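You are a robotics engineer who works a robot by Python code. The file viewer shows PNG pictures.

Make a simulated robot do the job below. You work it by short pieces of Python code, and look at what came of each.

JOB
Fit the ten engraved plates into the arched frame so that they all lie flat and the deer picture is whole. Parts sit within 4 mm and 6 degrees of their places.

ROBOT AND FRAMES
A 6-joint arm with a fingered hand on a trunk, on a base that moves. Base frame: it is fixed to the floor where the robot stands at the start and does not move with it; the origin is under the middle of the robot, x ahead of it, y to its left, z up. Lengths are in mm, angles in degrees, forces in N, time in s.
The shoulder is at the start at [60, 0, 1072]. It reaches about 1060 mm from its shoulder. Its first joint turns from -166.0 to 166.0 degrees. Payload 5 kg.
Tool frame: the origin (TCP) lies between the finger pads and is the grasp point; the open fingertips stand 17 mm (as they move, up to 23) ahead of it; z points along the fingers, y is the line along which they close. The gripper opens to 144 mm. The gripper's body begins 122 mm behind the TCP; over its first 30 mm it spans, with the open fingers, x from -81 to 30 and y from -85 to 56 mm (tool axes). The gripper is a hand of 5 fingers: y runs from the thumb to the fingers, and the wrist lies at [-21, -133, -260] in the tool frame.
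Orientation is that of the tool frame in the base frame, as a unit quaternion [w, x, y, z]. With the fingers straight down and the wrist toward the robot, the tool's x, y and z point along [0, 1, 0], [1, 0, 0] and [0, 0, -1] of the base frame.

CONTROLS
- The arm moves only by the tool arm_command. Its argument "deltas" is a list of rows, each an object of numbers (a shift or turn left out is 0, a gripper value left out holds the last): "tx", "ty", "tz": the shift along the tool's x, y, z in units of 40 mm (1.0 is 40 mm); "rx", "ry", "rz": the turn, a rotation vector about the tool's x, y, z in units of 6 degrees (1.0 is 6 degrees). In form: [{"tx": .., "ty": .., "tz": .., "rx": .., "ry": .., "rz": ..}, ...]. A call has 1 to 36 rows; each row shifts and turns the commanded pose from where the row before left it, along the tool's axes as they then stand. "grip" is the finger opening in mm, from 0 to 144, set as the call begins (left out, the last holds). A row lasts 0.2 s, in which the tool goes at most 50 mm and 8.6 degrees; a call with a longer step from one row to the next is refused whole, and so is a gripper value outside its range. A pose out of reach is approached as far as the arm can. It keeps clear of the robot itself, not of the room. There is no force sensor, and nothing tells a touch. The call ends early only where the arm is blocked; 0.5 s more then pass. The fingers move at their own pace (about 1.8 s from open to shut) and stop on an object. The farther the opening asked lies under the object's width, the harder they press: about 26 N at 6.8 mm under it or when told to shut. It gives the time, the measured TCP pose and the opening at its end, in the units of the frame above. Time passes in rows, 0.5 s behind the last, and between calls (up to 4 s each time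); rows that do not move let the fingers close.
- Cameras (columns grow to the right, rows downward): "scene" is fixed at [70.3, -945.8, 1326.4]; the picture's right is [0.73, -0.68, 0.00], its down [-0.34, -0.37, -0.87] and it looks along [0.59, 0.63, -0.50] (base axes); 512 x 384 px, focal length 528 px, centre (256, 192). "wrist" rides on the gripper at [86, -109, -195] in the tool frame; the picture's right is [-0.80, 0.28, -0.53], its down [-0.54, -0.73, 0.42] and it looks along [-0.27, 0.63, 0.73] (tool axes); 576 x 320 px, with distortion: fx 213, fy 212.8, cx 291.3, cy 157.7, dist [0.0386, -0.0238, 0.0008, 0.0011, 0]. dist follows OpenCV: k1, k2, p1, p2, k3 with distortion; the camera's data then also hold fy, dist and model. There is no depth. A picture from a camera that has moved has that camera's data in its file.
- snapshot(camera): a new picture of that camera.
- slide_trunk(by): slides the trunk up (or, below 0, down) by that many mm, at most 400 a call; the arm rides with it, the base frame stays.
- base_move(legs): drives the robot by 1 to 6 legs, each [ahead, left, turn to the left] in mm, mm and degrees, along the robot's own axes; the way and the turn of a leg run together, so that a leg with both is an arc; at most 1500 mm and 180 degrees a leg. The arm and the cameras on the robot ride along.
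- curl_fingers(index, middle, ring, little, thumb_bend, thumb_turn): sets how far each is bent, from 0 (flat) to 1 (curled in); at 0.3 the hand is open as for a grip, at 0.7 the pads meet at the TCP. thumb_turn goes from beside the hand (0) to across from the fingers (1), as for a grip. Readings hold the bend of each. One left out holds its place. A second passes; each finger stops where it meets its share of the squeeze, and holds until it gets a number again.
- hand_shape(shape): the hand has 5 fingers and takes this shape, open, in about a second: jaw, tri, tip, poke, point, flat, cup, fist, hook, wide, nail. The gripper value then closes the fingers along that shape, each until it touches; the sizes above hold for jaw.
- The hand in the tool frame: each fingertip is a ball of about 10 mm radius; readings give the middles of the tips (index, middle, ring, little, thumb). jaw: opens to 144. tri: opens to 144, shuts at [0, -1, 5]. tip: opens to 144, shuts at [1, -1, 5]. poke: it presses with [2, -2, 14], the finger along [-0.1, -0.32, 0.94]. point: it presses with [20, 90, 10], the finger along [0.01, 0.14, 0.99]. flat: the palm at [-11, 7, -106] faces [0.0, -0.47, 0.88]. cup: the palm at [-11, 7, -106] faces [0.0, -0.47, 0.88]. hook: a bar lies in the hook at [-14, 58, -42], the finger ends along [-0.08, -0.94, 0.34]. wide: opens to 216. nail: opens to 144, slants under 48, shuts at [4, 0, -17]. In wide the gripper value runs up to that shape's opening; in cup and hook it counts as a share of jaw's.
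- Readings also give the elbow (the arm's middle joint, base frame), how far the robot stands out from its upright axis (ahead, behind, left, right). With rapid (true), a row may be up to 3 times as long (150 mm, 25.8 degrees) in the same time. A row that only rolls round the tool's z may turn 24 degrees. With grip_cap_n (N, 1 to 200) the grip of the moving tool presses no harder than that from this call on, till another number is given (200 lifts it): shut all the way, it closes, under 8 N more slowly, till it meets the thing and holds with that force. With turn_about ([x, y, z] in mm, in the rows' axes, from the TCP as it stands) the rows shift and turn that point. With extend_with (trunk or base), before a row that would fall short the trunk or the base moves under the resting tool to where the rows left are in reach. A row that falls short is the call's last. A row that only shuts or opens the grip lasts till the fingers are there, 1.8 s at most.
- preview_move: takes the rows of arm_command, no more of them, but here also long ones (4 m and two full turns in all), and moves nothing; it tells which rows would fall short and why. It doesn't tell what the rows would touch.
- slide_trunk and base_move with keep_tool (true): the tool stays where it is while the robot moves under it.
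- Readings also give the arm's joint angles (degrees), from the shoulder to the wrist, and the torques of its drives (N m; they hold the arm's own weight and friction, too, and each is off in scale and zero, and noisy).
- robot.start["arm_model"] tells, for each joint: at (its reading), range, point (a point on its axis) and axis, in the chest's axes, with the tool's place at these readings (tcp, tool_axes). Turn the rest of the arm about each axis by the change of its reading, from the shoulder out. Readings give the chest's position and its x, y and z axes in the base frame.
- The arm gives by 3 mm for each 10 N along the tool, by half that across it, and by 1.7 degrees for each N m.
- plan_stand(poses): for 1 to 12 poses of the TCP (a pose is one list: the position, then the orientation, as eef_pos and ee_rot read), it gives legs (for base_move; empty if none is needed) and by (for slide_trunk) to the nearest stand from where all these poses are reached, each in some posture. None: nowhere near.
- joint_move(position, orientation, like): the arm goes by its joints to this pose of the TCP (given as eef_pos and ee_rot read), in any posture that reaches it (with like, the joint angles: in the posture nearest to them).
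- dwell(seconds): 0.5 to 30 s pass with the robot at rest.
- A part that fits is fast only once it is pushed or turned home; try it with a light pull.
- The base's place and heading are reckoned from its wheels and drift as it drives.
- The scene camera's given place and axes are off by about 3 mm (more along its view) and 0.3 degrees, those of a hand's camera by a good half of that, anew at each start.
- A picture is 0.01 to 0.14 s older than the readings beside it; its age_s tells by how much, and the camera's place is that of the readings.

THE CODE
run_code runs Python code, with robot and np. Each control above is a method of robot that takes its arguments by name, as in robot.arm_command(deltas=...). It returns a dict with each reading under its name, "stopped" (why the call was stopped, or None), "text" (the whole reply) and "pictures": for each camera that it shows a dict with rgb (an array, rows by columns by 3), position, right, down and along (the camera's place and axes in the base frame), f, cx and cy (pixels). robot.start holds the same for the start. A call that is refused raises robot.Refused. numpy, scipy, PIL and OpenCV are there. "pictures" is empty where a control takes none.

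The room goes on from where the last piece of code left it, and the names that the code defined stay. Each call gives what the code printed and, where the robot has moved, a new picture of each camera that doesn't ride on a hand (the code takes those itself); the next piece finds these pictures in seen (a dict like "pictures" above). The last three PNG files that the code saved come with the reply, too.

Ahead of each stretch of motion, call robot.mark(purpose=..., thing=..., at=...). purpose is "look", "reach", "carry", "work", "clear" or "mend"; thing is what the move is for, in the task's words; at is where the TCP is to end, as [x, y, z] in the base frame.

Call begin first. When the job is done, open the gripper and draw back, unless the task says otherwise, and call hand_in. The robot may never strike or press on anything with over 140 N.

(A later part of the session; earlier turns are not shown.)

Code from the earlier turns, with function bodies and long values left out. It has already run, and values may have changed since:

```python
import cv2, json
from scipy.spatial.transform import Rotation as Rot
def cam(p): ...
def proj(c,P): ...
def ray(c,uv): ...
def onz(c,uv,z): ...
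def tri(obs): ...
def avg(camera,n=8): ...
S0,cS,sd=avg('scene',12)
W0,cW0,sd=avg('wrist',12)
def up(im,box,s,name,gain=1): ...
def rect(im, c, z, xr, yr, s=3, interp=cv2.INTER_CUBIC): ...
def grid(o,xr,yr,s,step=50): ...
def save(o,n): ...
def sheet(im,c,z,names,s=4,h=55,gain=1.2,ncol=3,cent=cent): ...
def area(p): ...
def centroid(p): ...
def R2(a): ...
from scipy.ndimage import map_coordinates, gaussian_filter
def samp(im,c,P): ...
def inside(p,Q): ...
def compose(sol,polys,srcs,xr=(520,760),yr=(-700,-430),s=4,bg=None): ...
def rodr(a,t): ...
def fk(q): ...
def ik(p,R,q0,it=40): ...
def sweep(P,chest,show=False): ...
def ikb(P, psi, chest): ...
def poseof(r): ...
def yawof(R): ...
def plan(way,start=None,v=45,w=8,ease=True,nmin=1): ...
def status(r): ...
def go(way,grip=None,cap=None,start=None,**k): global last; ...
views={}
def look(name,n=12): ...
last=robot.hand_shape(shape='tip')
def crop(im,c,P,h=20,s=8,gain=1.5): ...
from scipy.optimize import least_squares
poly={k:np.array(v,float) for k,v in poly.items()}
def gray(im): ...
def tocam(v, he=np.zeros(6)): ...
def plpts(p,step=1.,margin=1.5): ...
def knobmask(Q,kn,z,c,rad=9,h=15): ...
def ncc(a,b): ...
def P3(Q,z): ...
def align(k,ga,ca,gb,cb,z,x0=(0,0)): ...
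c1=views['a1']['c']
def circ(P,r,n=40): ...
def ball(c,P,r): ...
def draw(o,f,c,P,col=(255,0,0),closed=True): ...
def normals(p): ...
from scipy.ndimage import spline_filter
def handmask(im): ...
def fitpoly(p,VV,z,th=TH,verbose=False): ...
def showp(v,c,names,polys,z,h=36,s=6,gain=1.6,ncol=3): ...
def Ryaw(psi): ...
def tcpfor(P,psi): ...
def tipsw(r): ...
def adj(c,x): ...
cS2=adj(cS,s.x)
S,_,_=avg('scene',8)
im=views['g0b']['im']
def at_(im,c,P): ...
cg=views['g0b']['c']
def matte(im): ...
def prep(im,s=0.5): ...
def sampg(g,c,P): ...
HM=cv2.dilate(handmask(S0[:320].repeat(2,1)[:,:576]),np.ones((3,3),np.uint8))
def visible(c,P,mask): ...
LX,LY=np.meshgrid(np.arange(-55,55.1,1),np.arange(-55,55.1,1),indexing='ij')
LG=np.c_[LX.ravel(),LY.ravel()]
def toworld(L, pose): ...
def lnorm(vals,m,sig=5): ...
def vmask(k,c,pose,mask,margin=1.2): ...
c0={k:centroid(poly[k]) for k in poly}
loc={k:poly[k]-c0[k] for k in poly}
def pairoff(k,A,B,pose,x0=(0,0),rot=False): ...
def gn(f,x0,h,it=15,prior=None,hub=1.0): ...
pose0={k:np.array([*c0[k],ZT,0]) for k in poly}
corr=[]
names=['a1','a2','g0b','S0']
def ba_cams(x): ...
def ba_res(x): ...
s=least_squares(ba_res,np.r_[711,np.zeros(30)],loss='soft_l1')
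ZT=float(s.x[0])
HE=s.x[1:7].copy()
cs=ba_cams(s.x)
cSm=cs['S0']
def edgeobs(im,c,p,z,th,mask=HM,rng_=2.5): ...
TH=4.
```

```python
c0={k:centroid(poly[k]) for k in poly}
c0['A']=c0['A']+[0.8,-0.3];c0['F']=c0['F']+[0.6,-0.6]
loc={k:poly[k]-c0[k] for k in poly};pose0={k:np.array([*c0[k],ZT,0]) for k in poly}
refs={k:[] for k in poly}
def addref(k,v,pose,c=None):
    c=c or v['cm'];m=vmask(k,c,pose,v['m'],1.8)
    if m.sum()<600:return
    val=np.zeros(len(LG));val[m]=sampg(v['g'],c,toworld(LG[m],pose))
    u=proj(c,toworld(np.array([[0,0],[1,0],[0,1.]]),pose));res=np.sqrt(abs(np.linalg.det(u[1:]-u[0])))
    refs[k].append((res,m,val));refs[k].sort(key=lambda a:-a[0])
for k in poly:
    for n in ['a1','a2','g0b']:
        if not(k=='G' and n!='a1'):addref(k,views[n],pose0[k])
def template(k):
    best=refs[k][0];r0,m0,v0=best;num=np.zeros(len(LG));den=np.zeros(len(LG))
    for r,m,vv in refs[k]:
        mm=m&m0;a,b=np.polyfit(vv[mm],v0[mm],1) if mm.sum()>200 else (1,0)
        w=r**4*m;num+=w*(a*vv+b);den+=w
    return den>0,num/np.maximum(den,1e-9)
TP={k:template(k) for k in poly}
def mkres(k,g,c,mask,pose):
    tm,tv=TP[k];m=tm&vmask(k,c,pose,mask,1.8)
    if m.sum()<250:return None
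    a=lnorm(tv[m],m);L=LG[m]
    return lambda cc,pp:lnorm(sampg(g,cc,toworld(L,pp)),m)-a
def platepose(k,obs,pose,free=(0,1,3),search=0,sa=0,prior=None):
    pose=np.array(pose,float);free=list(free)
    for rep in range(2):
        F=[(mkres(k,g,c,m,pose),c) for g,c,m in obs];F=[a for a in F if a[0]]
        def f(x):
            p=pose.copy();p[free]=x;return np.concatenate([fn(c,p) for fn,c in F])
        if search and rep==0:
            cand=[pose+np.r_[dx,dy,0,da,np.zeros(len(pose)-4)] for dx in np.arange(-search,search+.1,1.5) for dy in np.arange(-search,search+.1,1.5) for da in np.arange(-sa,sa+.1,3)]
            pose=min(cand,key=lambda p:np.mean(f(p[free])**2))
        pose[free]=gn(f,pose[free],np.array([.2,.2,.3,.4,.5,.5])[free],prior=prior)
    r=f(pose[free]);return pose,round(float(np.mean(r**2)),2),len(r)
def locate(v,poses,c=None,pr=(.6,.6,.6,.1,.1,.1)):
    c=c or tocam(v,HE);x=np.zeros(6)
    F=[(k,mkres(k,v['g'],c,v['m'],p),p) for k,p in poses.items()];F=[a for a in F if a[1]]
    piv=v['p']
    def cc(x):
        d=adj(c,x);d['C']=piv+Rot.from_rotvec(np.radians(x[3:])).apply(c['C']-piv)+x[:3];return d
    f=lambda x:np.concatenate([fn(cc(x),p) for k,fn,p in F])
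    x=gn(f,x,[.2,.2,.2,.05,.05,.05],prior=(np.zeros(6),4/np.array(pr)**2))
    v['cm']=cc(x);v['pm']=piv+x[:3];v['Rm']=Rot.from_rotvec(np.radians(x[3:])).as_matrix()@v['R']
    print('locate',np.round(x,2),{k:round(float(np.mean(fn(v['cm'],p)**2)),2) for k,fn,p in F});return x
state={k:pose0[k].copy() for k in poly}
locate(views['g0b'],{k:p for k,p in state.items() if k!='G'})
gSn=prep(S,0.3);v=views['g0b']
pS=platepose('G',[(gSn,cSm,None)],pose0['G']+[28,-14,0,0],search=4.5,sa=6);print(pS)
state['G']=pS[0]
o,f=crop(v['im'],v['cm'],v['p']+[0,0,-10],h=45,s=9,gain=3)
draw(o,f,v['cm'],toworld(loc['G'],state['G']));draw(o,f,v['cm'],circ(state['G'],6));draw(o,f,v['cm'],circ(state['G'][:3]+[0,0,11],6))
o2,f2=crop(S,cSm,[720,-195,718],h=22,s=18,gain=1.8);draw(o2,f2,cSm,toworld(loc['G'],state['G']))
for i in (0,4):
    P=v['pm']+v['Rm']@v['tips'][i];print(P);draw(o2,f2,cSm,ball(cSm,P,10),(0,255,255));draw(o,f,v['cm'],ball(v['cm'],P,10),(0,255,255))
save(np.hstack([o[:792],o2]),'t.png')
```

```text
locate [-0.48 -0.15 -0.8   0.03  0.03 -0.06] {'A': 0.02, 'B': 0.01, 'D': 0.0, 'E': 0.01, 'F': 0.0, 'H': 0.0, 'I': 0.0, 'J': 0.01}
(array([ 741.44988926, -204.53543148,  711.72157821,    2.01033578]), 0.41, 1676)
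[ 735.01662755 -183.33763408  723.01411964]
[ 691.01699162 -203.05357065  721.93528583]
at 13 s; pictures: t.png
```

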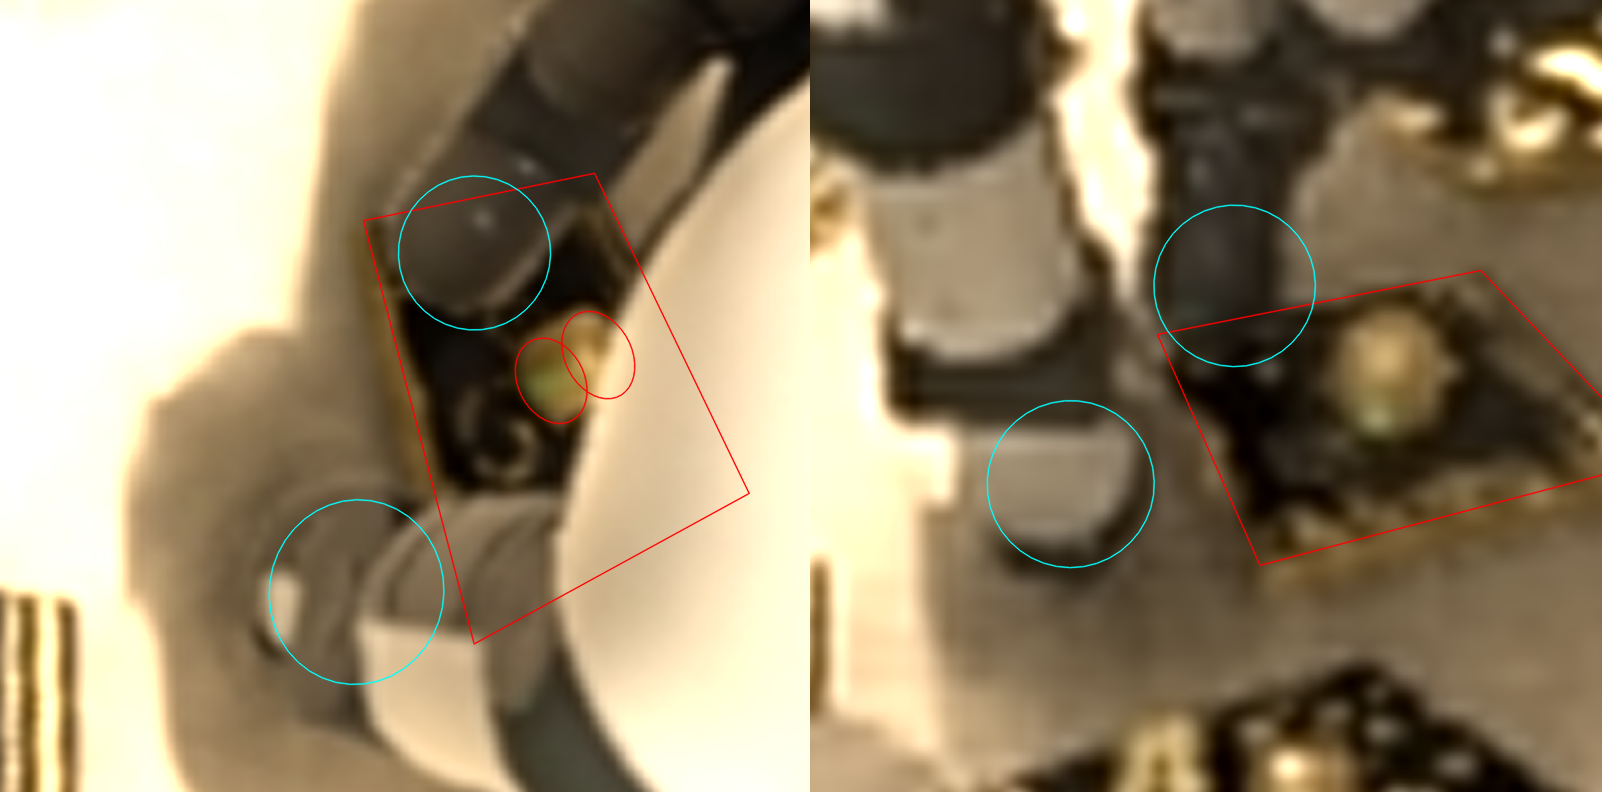

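```python
TILT=0.
GP=np.array([1.0,-1.0,0.])
def look(name,n=10):
    im,c,sd=avg('wrist',n);p,R=poseof(last)
    R=c['R'].T@RCT if 'RCT' in globals() else R
    views[name]=dict(im=im,c=c,p=p,R=R,tips=np.array(last['fingertips']),g=prep(im),m=HM,w=last['width']);return views[name]
RCT=Rot.from_matrix([views[n]['c']['R']@views[n]['R'] for n in ['W1','a1','a2','g0b']]).mean().as_matrix()
robot.mark(purpose='mend',thing='plate G (pushed aside on the tray)',at=[742,-205,746])
go([(715,-192.5,745,25),tcpfor([741.8,-204.8,747],25)],grip=22,v=14)
v=look('g1');locate(v,{k:p for k,p in state.items() if k!='G'})
S,_,_=avg('scene',6);gSn=prep(S,0.3)
print(platepose('G',[(v['g'],v['cm'],v['m'])],state['G']),platepose('G',[(gSn,cSm,None)],state['G']))
def closeup(v,k,pose,S=None,name='t.png',gain=3,others=()):
    o,f=crop(v['im'],v['cm'],v['pm']+[0,0,-12],h=45,s=9,gain=gain);o=np.ascontiguousarray(o[:792]);L=[(o,f,v['cm'])]
    if S is not None:
        o2,f2=crop(S,cSm,v['pm']+[0,0,-8],h=22,s=18,gain=1.8);L.append((o2,f2,cSm))
    for o,f,c in L:
        draw(o,f,c,toworld(loc[k],pose));draw(o,f,c,toworld(circ([0,0,0],6),pose));draw(o,f,c,toworld(circ([0,0,11],6),pose))
        for i in (0,4): draw(o,f,c,ball(c,v['pm']+v['Rm']@v['tips'][i],10),(0,255,255))
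        for P in others: draw(o,f,c,P,(0,255,0))
    save(np.hstack([a[0] for a in L]),name)
closeup(v,'G',state['G'],S);print(v['pm'],v['tips'][[0,4]])
```

```text
t 15.0 pos [ 744.5 -205.2  744.7] yaw 25.22 tilt [-0.04  0.16] w 22.6 stop None q [3.4, 15.5, 0.0, 102.6, 22.9, 38.0, -61.7] chest 833.7
locate [ 0.56  0.92  0.19  0.07 -0.06 -0.08] {'A': 0.02, 'B': 0.05, 'D': 0.03, 'E': 0.02, 'F': 0.01, 'H': 0.02, 'I': 0.01, 'J': 0.05}
(array([ 741.89928064, -204.56128628,  711.72157821,    2.80081925]), 0.16, 1029) (array([ 741.17620772, -204.72156221,  711.72157821,    3.67886871]), 0.59, 1677)
[ 745.0589332  -204.27596195  744.88974784] [[  0.5  20.9   5.9]
 [ -0.3 -21.6   3.6]]
at 15 s; pictures: scene, t.png
```

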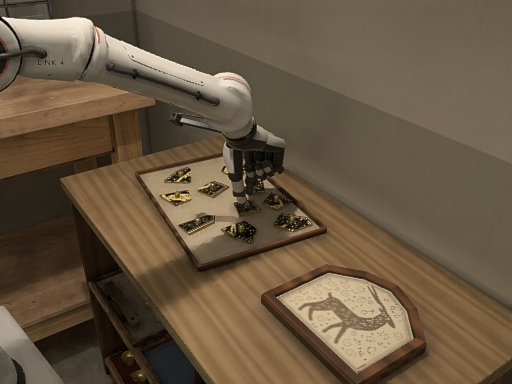

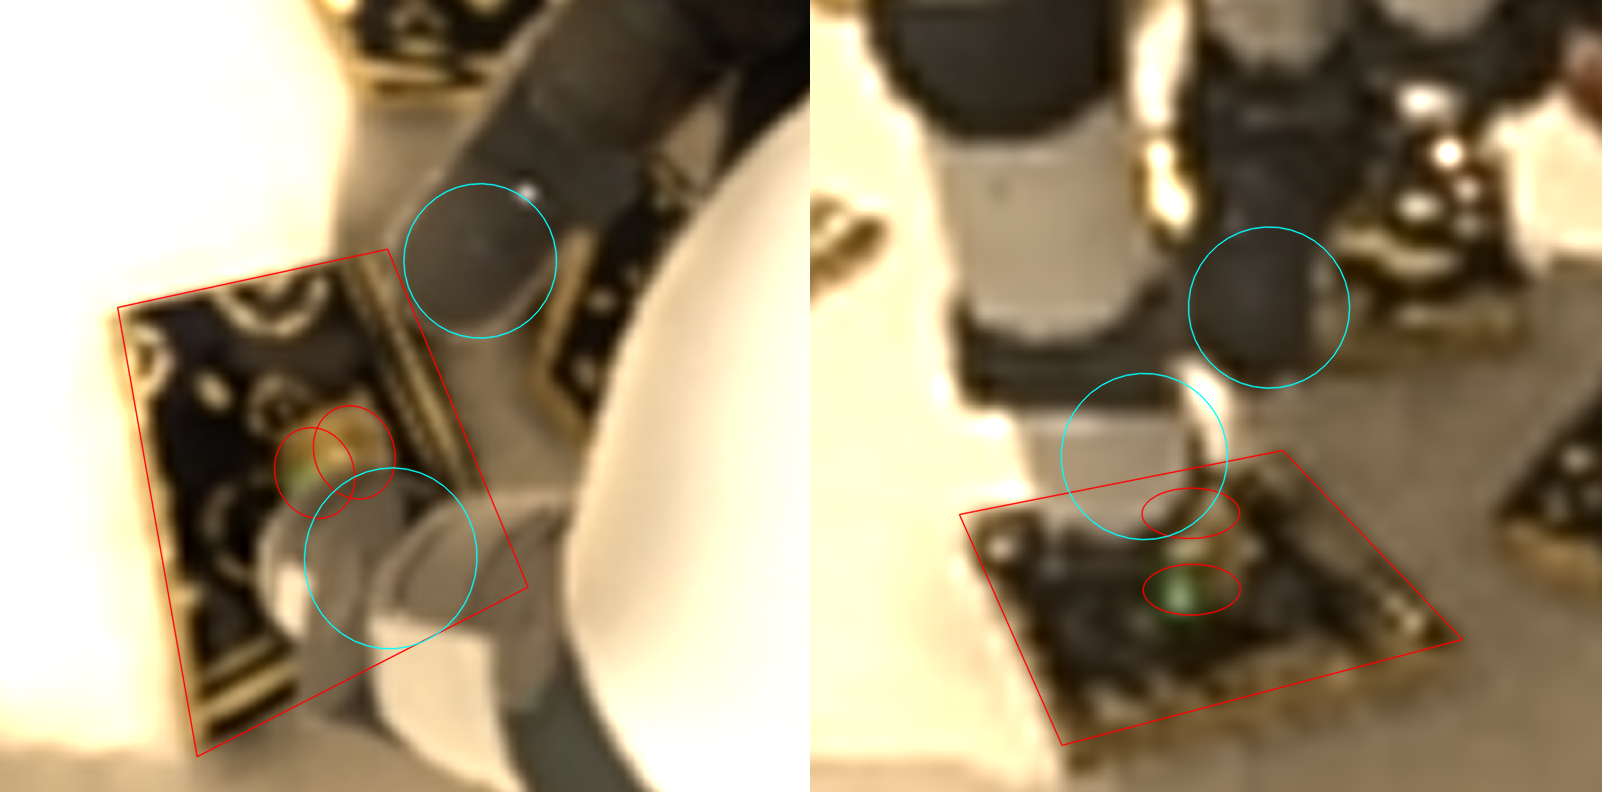

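```python
GP=np.array([1.5,-0.7,0.])
state['G']=platepose('G',[(v['g'],v['cm'],v['m'])],state['G'])[0]
def toread(v,T): return (*(np.array(T[:3])-v['pm']+v['p']),T[3]-yawof(v['Rm'])+yawof(v['R']))
T=tcpfor([*state['G'][:2],732.2],25)
robot.mark(purpose='reach',thing='plate G knob',at=[round(float(a)) for a in T[:3]])
go([toread(v,(T[0],T[1],741,25)),toread(v,T)],v=5,start=(v['p'],v['R']))
v=look('g2');locate(v,{k:p for k,p in state.items() if k!='G'})
S,_,_=avg('scene',6)
print(platepose('G',[(v['g'],v['cm'],v['m'])],state['G']))
closeup(v,'G',state['G'],S);print(T,v['pm'],v['tips'][[0,4]],last['joint torques'])
```

```text
t 16.1 pos [ 740.6 -206.7  732.9] yaw 25.22 tilt [-0.04  0.16] w 22.6 stop None q [3.5, 15.9, 0.0, 103.8, 24.9, 36.5, -63.2] chest 833.7
locate [-0.24  0.32 -0.19  0.02 -0.06 -0.11] {'A': 0.02, 'B': 0.05, 'D': 0.02, 'E': 0.02, 'F': 0.01, 'H': 0.02, 'I': 0.01, 'J': 0.05}
(array([ 741.64276607, -204.44933881,  711.72157821,    2.15861522]), 0.31, 933)
(np.float64(743.1676234831078), np.float64(-205.62491517391638), np.float64(732.2), 25) [ 740.36495951 -206.3809133   732.71023182] [[  0.5  20.9   5.9]
 [ -0.3 -21.6   3.6]] [-0.51, -26.91, 1.13, -14.48, 0.97, -0.9, -0.03]
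at 16 s; pictures: scene, t.png
```

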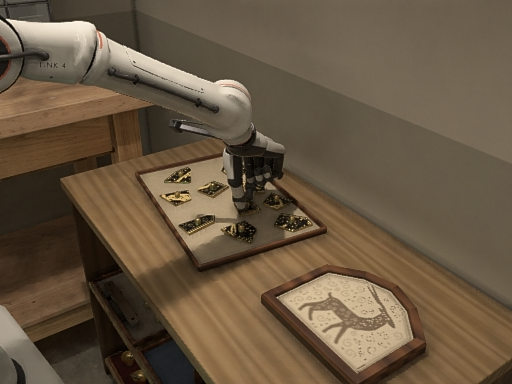

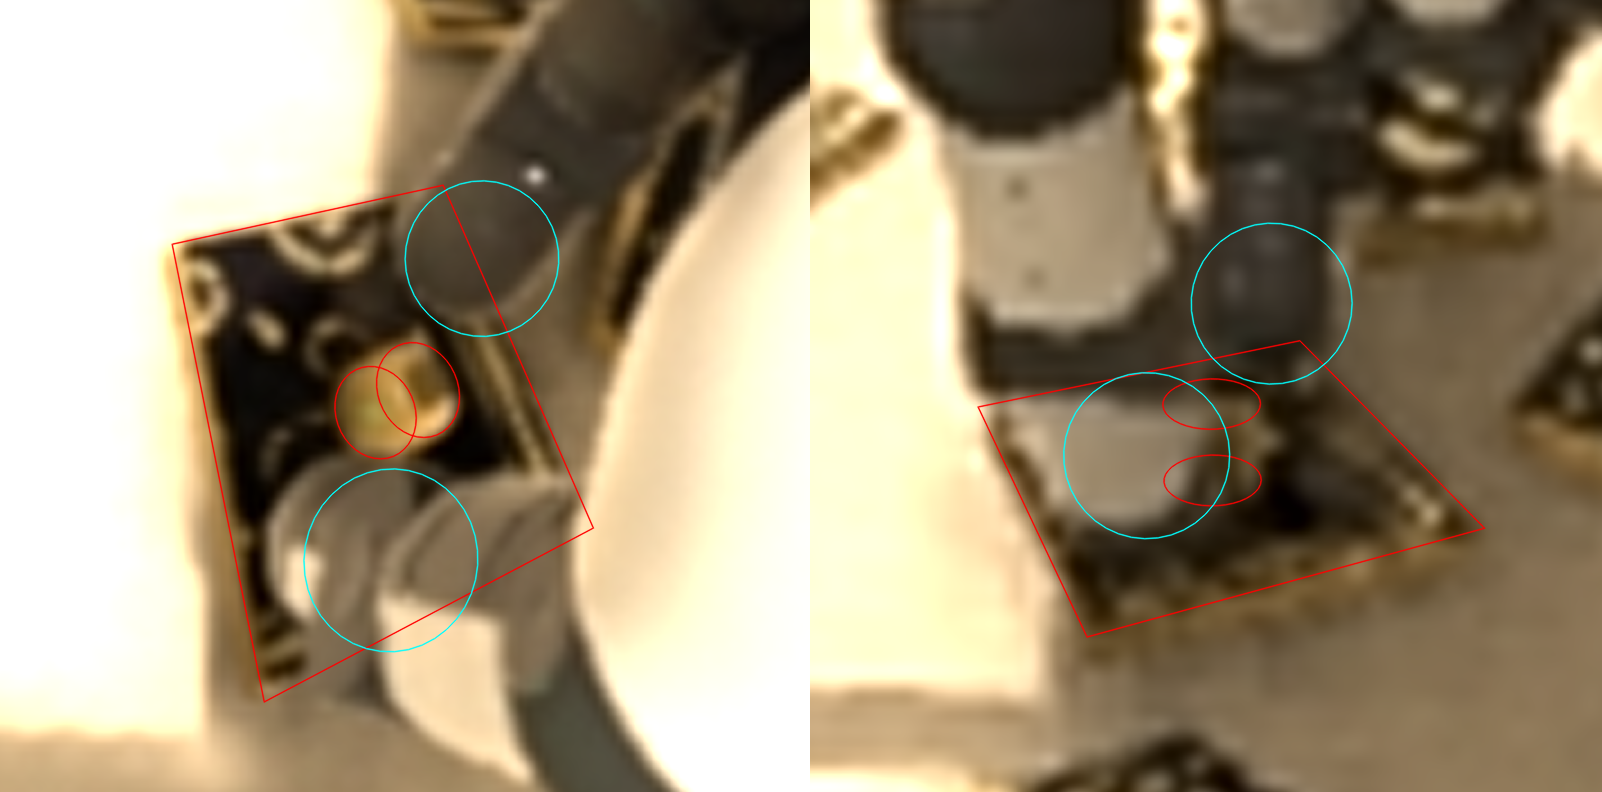

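```python
print(last['text'])
T=[]
for n in ['a2','g0b','g1','g2']:
    im=views[n]['im'][150:270,250:340];o=cv2.resize(np.clip(255*(im/160).clip(0,1)**0.6,0,255),None,fx=4,fy=4,interpolation=cv2.INTER_CUBIC)
    o=np.ascontiguousarray(o.clip(0,255).astype(np.uint8))
    for yy in range(0,480,40):
        for xx in range(0,360,40): cv2.circle(o,(xx,yy),1,(255,0,0),-1)
    T.append(o)
save(cv2.resize(np.hstack(T),None,fx=1.1,fy=1.1),'t.png')
a=gray(views['g1']['im']);b=gray(views['g2']['im'])
up(np.stack([a,b,b],-1)*2.5,(240,100,420,290),5,'d.png')
```

```text
time: 16.1
eef_pos: [740.6, -206.7, 732.9]
ee_rot: [-0.001, 0.536, 0.845, 0.001]
width: 22.6
shape: tip
bend: [0.63, 0.93, 0.95, 0.96, 0.63, 1.0]
fingertips: [[0.5, 20.9, 5.9], [-12.9, -6.1, -66.4], [-35.2, -9.5, -77.6], [-52.0, -12.3, -88.1], [-0.3, -21.6, 3.6]]
joint angles: [3.5, 15.9, 0.0, 103.8, 24.9, 36.5, -63.2]
joint torques: [-0.51, -26.91, 1.13, -14.48, 0.97, -0.9, -0.03]
elbow: [255.0, -259.3, 1167.3]
joints allow a turn about the tool's z of: [10.0, -90.0]
trunk travel left (down, up): [-241.0, 349.0]
robot x, y, heading: [59.7, -252.1, -0.1]
stands out: [754.0, 319.0, 319.0, 319.0]
chest position: [60.8, -250.1, 833.7]
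chest axes: [[1.0, -0.002, -0.0011], [0.002, 1.0, -0.0004], [0.0011, 0.0004, 1.0]]
at 16 s; pictures: t.png, d.png
```

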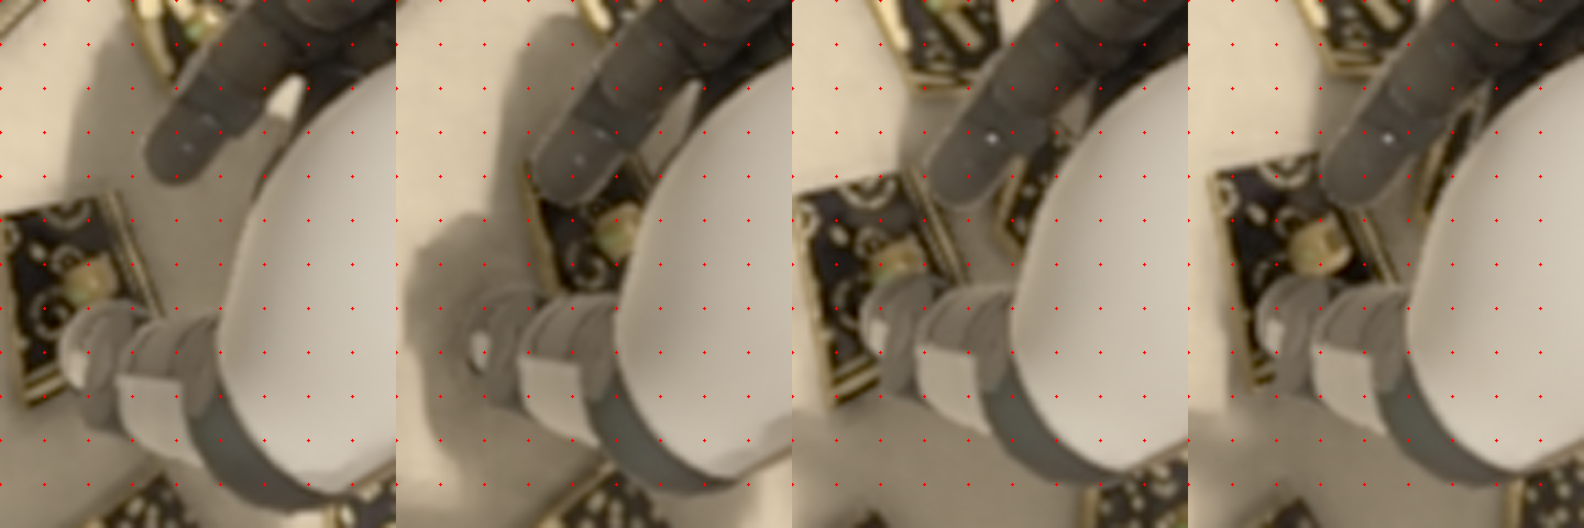

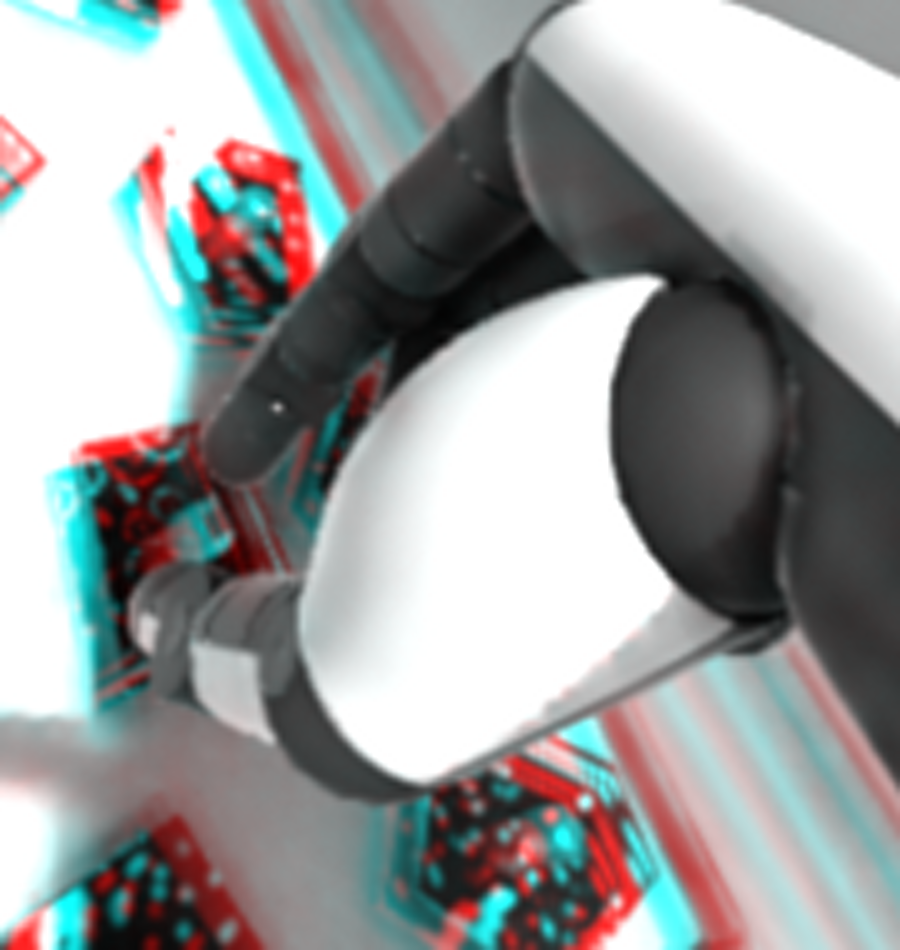

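```python
p_,R_=poseof(robot.start);print('start',np.round(R_.T@(cW0['C']-p_),2))
for n in ['W1','a1','a2','g0','g0b','g1','g2']:
    v=views[n];R=v['c']['R'].T@RCT;print(n,np.round(R.T@(v['c']['C']-v['p']),2),np.round(v['c']['C']-R@[86,-109,-195],2),v['p'])
for i in range(3):
    r_=robot.snapshot(camera='wrist');print({k:(x if k!='pictures' else x['wrist']['position']) for k,x in r_.items()})
print(RCT)
```

```text
start [  83.47 -108.94 -194.47]
W1 [  85.45 -109.32 -192.97] [ 310.58 -677.15  953.17] [ 310.9 -676.6  955.2]
a1 [  85.11 -108.98 -193.82] [ 649.38 -343.37  799.72] [ 649.2 -342.5  800.9]
a2 [  85.79 -108.8  -193.42] [ 709.07 -187.7   769.12] [ 708.8 -187.6  770.7]
g0 [  86.1  -107.91 -195.12] [ 715.64 -191.96  728.68] [ 714.7 -192.5  728.5]
g0b [  86.1  -107.91 -195.12] [ 715.64 -191.96  728.68] [ 714.7 -192.5  728.5]
g1 [  85.54 -109.87 -194.08] [ 743.91 -205.99  743.78] [ 744.5 -205.2  744.7]
g2 [  85.37 -107.31 -194.2 ] [ 742.4  -206.55  732.1 ] [ 740.6 -206.7  732.9]
{'stopped': None, 'text': 'taken', 'taken': '', 'pictures': array([ 607.1, -176. ,  927.2])}
{'stopped': None, 'text': 'taken', 'taken': '', 'pictures': array([ 607.1, -176. ,  927.2])}
{'stopped': None, 'text': 'taken', 'taken': '', 'pictures': array([ 607.1, -176. ,  927.2])}
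[[-0.79695522  0.28346463 -0.53339495]
 [-0.54179197 -0.72588115  0.42374286]
 [-0.26706523  0.62669319  0.73207364]]
at 16 s; pictures: none, as the robot has not moved
```

```python
TC=np.array([86,-109,-195.])
for n in views:
    v=views[n]
    if n=='S0':continue
    v['R']=v['c']['R'].T@RCT;v['p']=v['c']['C']-v['R']@TC
def look(name,n=10):
    global cur
    im,c,sd=avg('wrist',n);R=c['R'].T@RCT;p=c['C']-R@TC
    views[name]=cur=dict(im=im,c=c,p=p,R=R,tips=np.array(last['fingertips']),g=prep(im),m=HM,w=last['width']);return cur
def here():
    c=cam(robot.snapshot(camera='wrist')['pictures']['wrist']);R=c['R'].T@RCT;return c['C']-R@TC,R
def rel(steps,grip=None,cap=None):
    # steps: world (dx,dy,dz,dyaw) per row
    global last
    p,R=here();rows=[]
    for s_ in steps:
        Rn=Rot.from_euler('z',s_[3] if len(s_)>3 else 0,degrees=True).as_matrix()@R
        rows.append(dict(zip(['tx','ty','tz','rx','ry','rz'],map(float,np.r_[R.T@np.array(s_[:3],float)/40,np.degrees(Rot.from_matrix(R.T@Rn).as_rotvec())/6]))));R=Rn
    a={}
    if grip is not None:a['grip']=grip
    if cap is not None:a['grip_cap_n']=cap
    last=robot.arm_command(deltas=rows,**a);status(last);return last
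def tray(ex=()): return {k:p for k,p in state.items() if k not in ex and p[1]>-400}
rel([(0.6,0.3,-1.3)])
rel([(0,0,0)],grip=0,cap=12);print(last['fingertips'],last['joint torques'])
v=look('g3');locate(v,tray('G'));S,_,_=avg('scene',6)
print(platepose('G',[(v['g'],v['cm'],v['m'])],state['G']),v['pm'])
closeup(v,'G',state['G'],S)
```

```text
t 16.6 pos [ 742.8 -206.2  731.2] yaw 25.22 tilt [-0.04  0.16] w 22.6 stop None q [3.4, 16.1, 0.0, 103.8, 25.1, 36.2, -63.1] chest 833.7
t 18.1 pos [ 741.7 -205.   732.2] yaw 25.22 tilt [-0.04  0.16] w 5.3 stop None q [3.4, 16.0, 0.0, 103.7, 25.0, 36.2, -63.1] chest 833.8
[[2.4, 8.9, 6.3], [-13.5, -4.1, -73.1], [-35.5, -8.9, -83.6], [-52.2, -11.0, -92.9], [-0.1, -14.8, 4.3]] [0.26, -25.41, 0.59, -13.46, 0.67, -0.68, -0.01]
locate [ 0.56  0.54 -0.27 -0.03 -0.05  0.01] {'A': 0.03, 'B': 0.04, 'D': 0.02, 'E': 0.02, 'F': 0.01, 'H': 0.02, 'I': 0.01, 'J': 0.05}
(array([ 739.42932818, -205.96822239,  711.72157821,    1.77662729]), 0.67, 844) [ 743.02074738 -205.01248133  731.35670652]
at 18 s; pictures: scene, t.png
```

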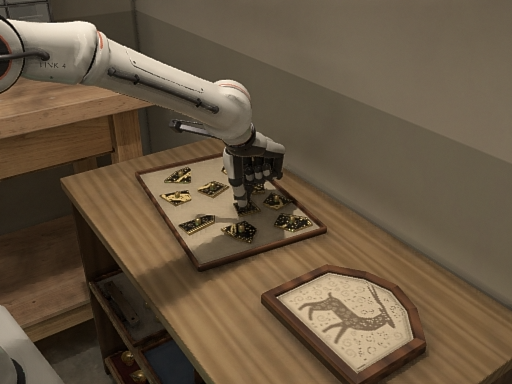

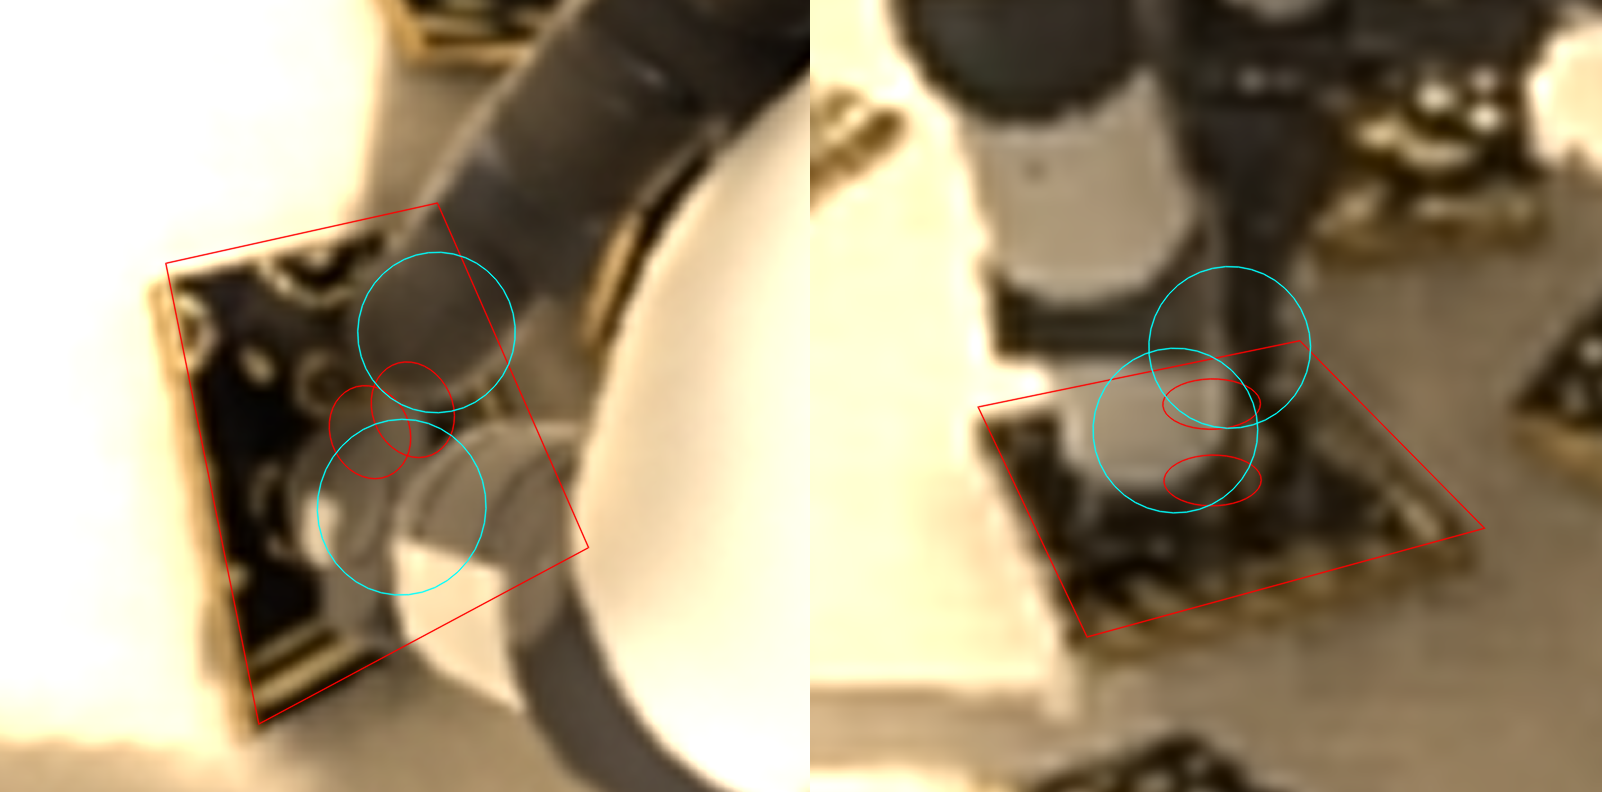

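```python
v=views['g3'];up(255*(v['im']/170).clip(0,1)**0.6,(230,140,350,280),8,'w.png')
def fingermask(v,extra=()):
    m=HM.copy();m[150:262,255:300]=0
    c=v['c'];R=v['R'];p=v['p']
    def hull(Ps,r):
        U=np.vstack([proj(c,ball(c,p+R@P,r)) for P in Ps]);cv2.fillConvexPoly(m,cv2.convexHull(np.round(U).astype(np.int32)),1)
    ti,tt=v['tips'][0],v['tips'][4]
    hull([ti+[1,0,0],ti+[3,14,-45],ti+[8,24,-70]],12.5);hull([tt+[1.5,-2,2],tt+[1.5,-8,-12],tt+[0,-12,-40]],13)
    cv2.fillPoly(m,[np.array([(296,222),(300,200),(310,180),(330,160),(330,270),(300,255)],np.int32)],1)
    return m
v['m']=fingermask(v)
o=255*(v['im']/170).clip(0,1)**0.6;o[...,2]+=v['m']*60;up(o,(230,140,350,280),6,'m.png')
print(platepose('G',[(v['g'],v['cm'],v['m'])],state['G']))
pp=platepose('G',[(v['g'],v['cm'],v['m'])],np.r_[state['G'],0,0],free=(0,1,3,4,5));print(pp)
up(S,(225,175,275,225),16,'s.png',1.8)
```

```text
(array([ 739.72269899, -205.81751234,  711.72157821,    2.6397751 ]), 0.16, 690)
(array([ 7.39447954e+02, -2.05816052e+02,  7.11721578e+02,  2.10349052e+00,
       -2.88318266e-01,  2.39320049e+00]), 0.15, 682)
at 18 s; pictures: w.png, m.png, s.png
```

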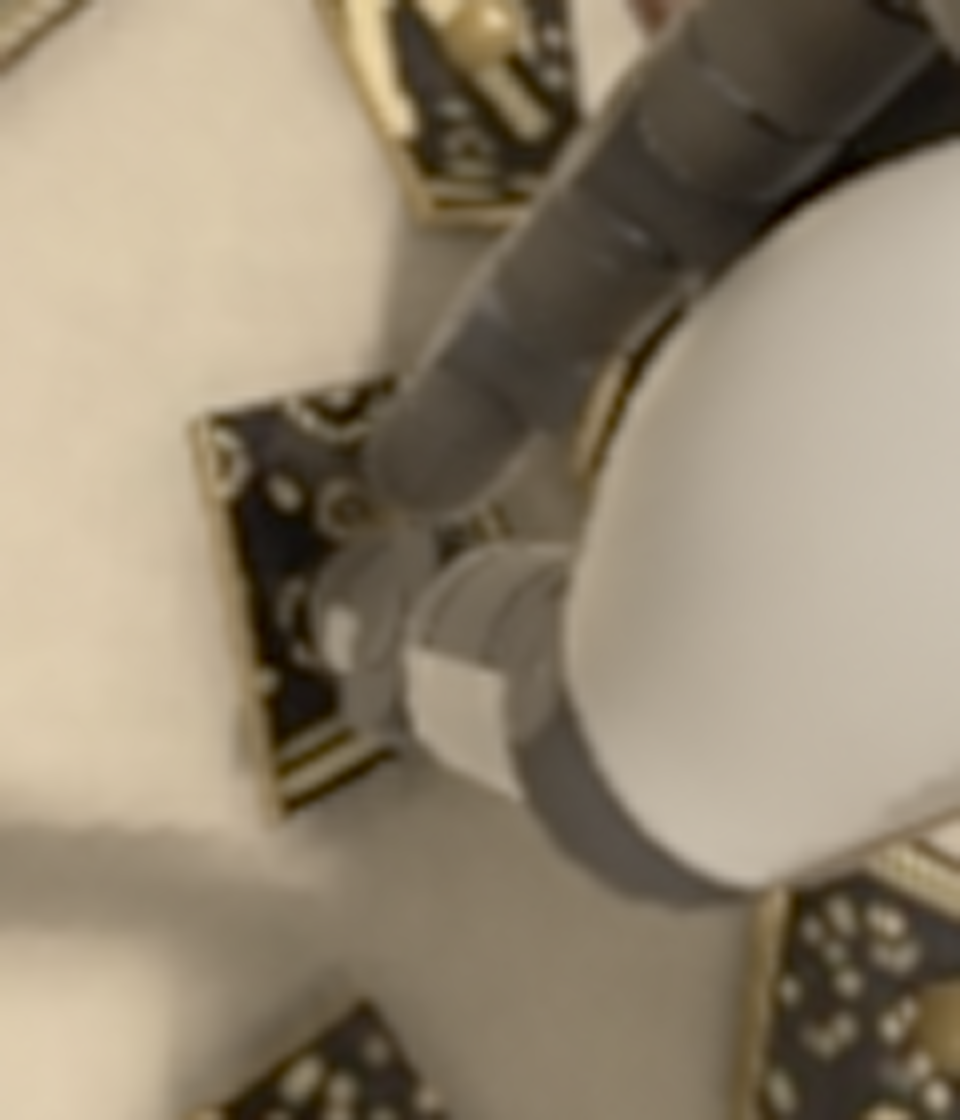

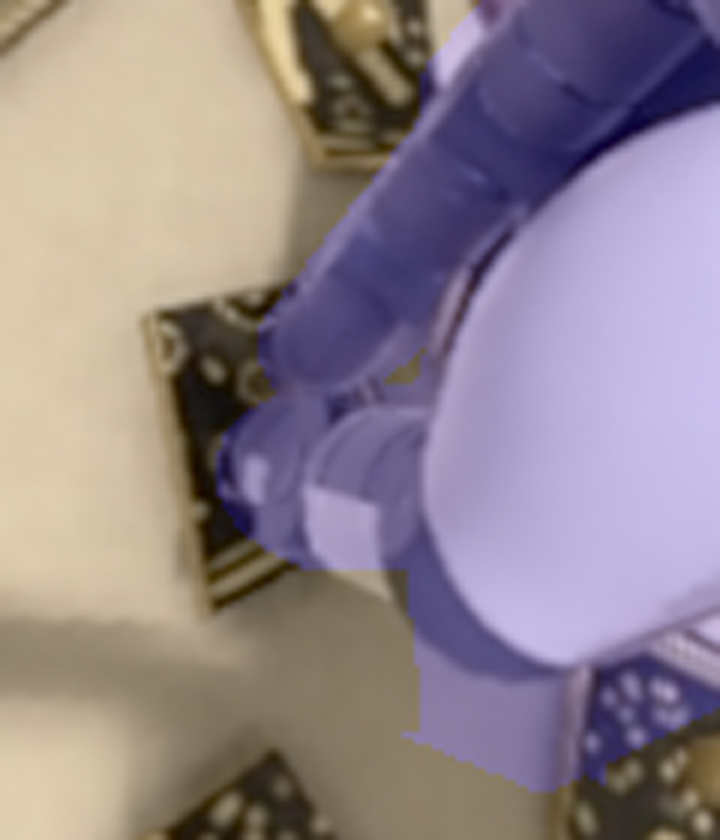

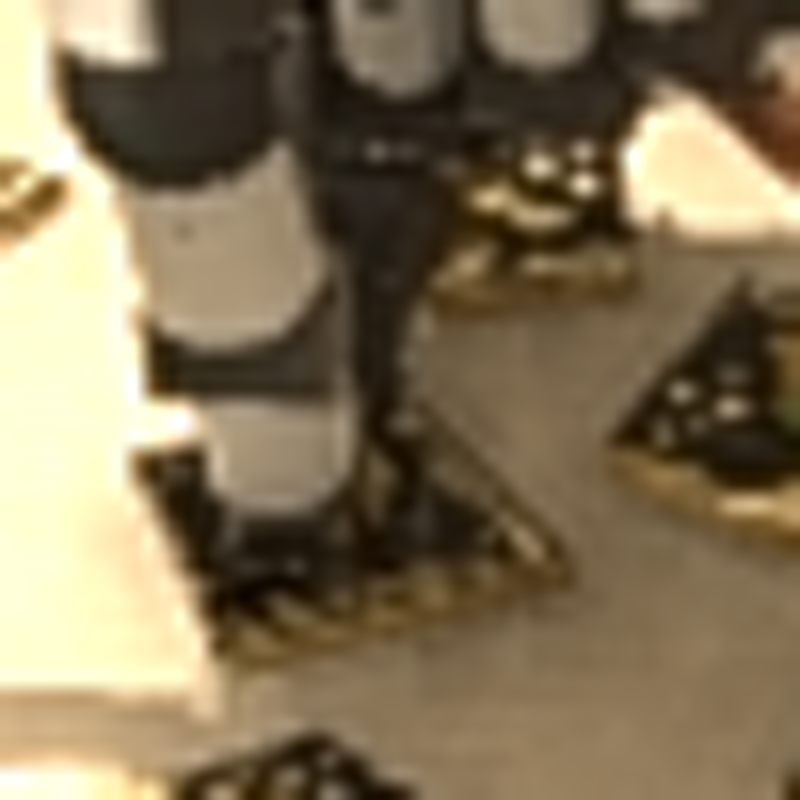

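```python
state['G']=platepose('G',[(v['g'],v['cm'],v['m'])],state['G'])[0]
robot.mark(purpose='mend',thing='plate G knob (grip lower)',at=[741,-206,728])
yt=v['R'][:,1]
rel([(0,0,0),(*(-2.6*yt[:2]),0),(0,0,-1.5),(0,0,-1.5)],grip=17);print(last['fingertips'],last['joint torques'])
v=look('g4');v['m']=fingermask(v);locate(v,tray('G'));S,_,_=avg('scene',6)
print(platepose('G',[(v['g'],v['cm'],v['m'])],state['G']),v['p'],v['pm'])
closeup(v,'G',state['G'],S)
```

```text
t 20.0 pos [ 740.1 -207.6  730.5] yaw 25.32 tilt [0.03 0.25] w 16.9 stop None q [3.6, 16.0, 0.0, 104.2, 25.5, 36.1, -63.7] chest 833.8
[[1.2, 17.7, 5.9], [-12.3, -4.2, -67.1], [-35.7, -10.1, -79.3], [-51.9, -11.6, -87.3], [0.6, -20.7, 4.1]] [-0.32, -23.83, 1.4, -13.19, 0.64, -0.77, -0.03]
locate [ 0.84  1.46  0.75  0.02 -0.04 -0.07] {'A': 0.02, 'B': 0.05, 'D': 0.02, 'E': 0.02, 'F': 0.01, 'H': 0.02, 'I': 0.01, 'J': 0.06}
(array([ 739.81199795, -205.81306014,  711.72157821,    2.50788806]), 0.17, 658) [ 740.34732288 -208.44979468  728.49101266] [ 741.19230429 -206.98553023  729.23945016]
at 20 s; pictures: scene, t.png
```

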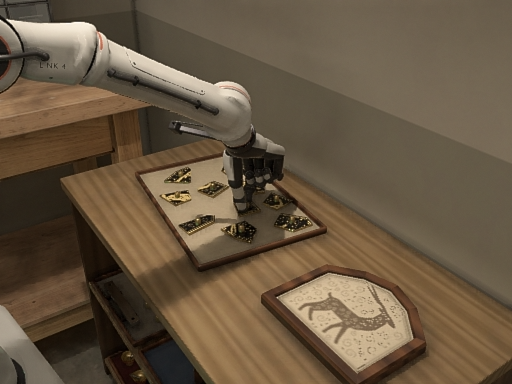

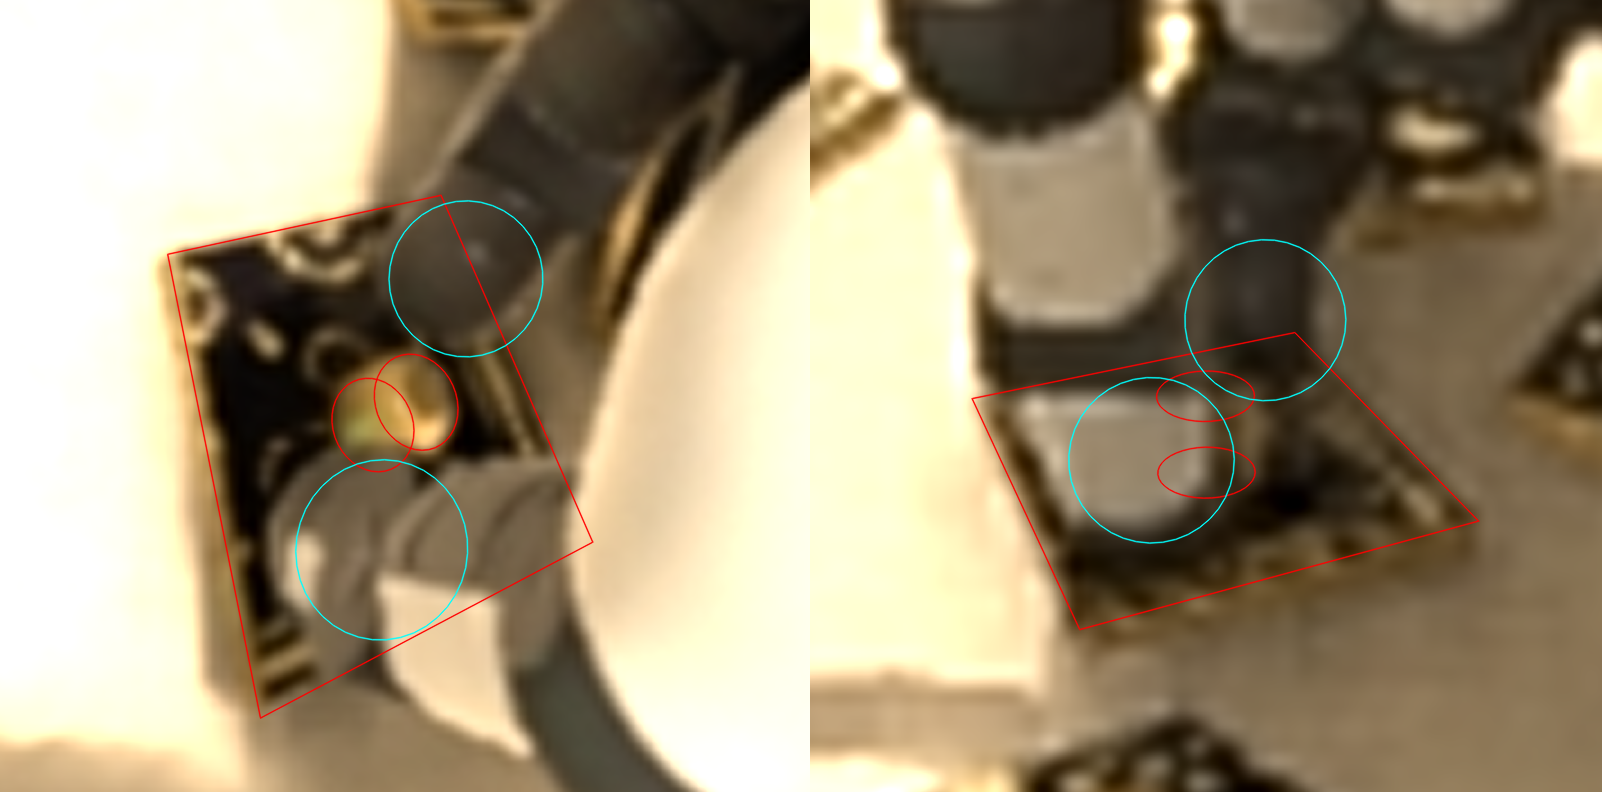

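```python
robot.mark(purpose='reach',thing='plate G knob',at=[741,-207,729])
rel([(0,0,1.2),(0,0,0),(0,0,0),(0,0,0)],grip=0,cap=10);print(last['fingertips'],last['joint torques'])
v=look('g5');v['m']=fingermask(v);locate(v,tray('G'));S,_,_=avg('scene',6)
pp=platepose('G',[(v['g'],v['cm'],v['m'])],state['G']);print(pp,v['p'],v['pm']);state['G']=pp[0]
closeup(v,'G',state['G'],S)
```

```text
t 21.2 pos [ 740.2 -207.3  730.2] yaw 25.32 tilt [0.03 0.25] w 9.0 stop None q [3.6, 16.0, 0.0, 104.2, 25.5, 36.0, -63.7] chest 833.7
[[2.0, 13.7, 5.6], [-11.9, -5.3, -73.7], [-35.9, -9.9, -84.5], [-50.7, -10.8, -92.8], [-0.6, -14.6, 3.9]] [-0.32, -25.19, 1.16, -14.0, 0.81, -0.85, 0.0]
locate [ 0.81  1.43  0.74  0.02 -0.03 -0.06] {'A': 0.03, 'B': 0.05, 'D': 0.02, 'E': 0.02, 'F': 0.01, 'H': 0.02, 'I': 0.01, 'J': 0.06}
(array([ 740.04969379, -205.7440879 ,  711.72157821,    2.83758955]), 0.19, 644) [ 740.37359492 -208.15630952  728.14078435] [ 741.18531697 -206.72898103  728.88541271]
at 21 s; pictures: scene, t.png
```

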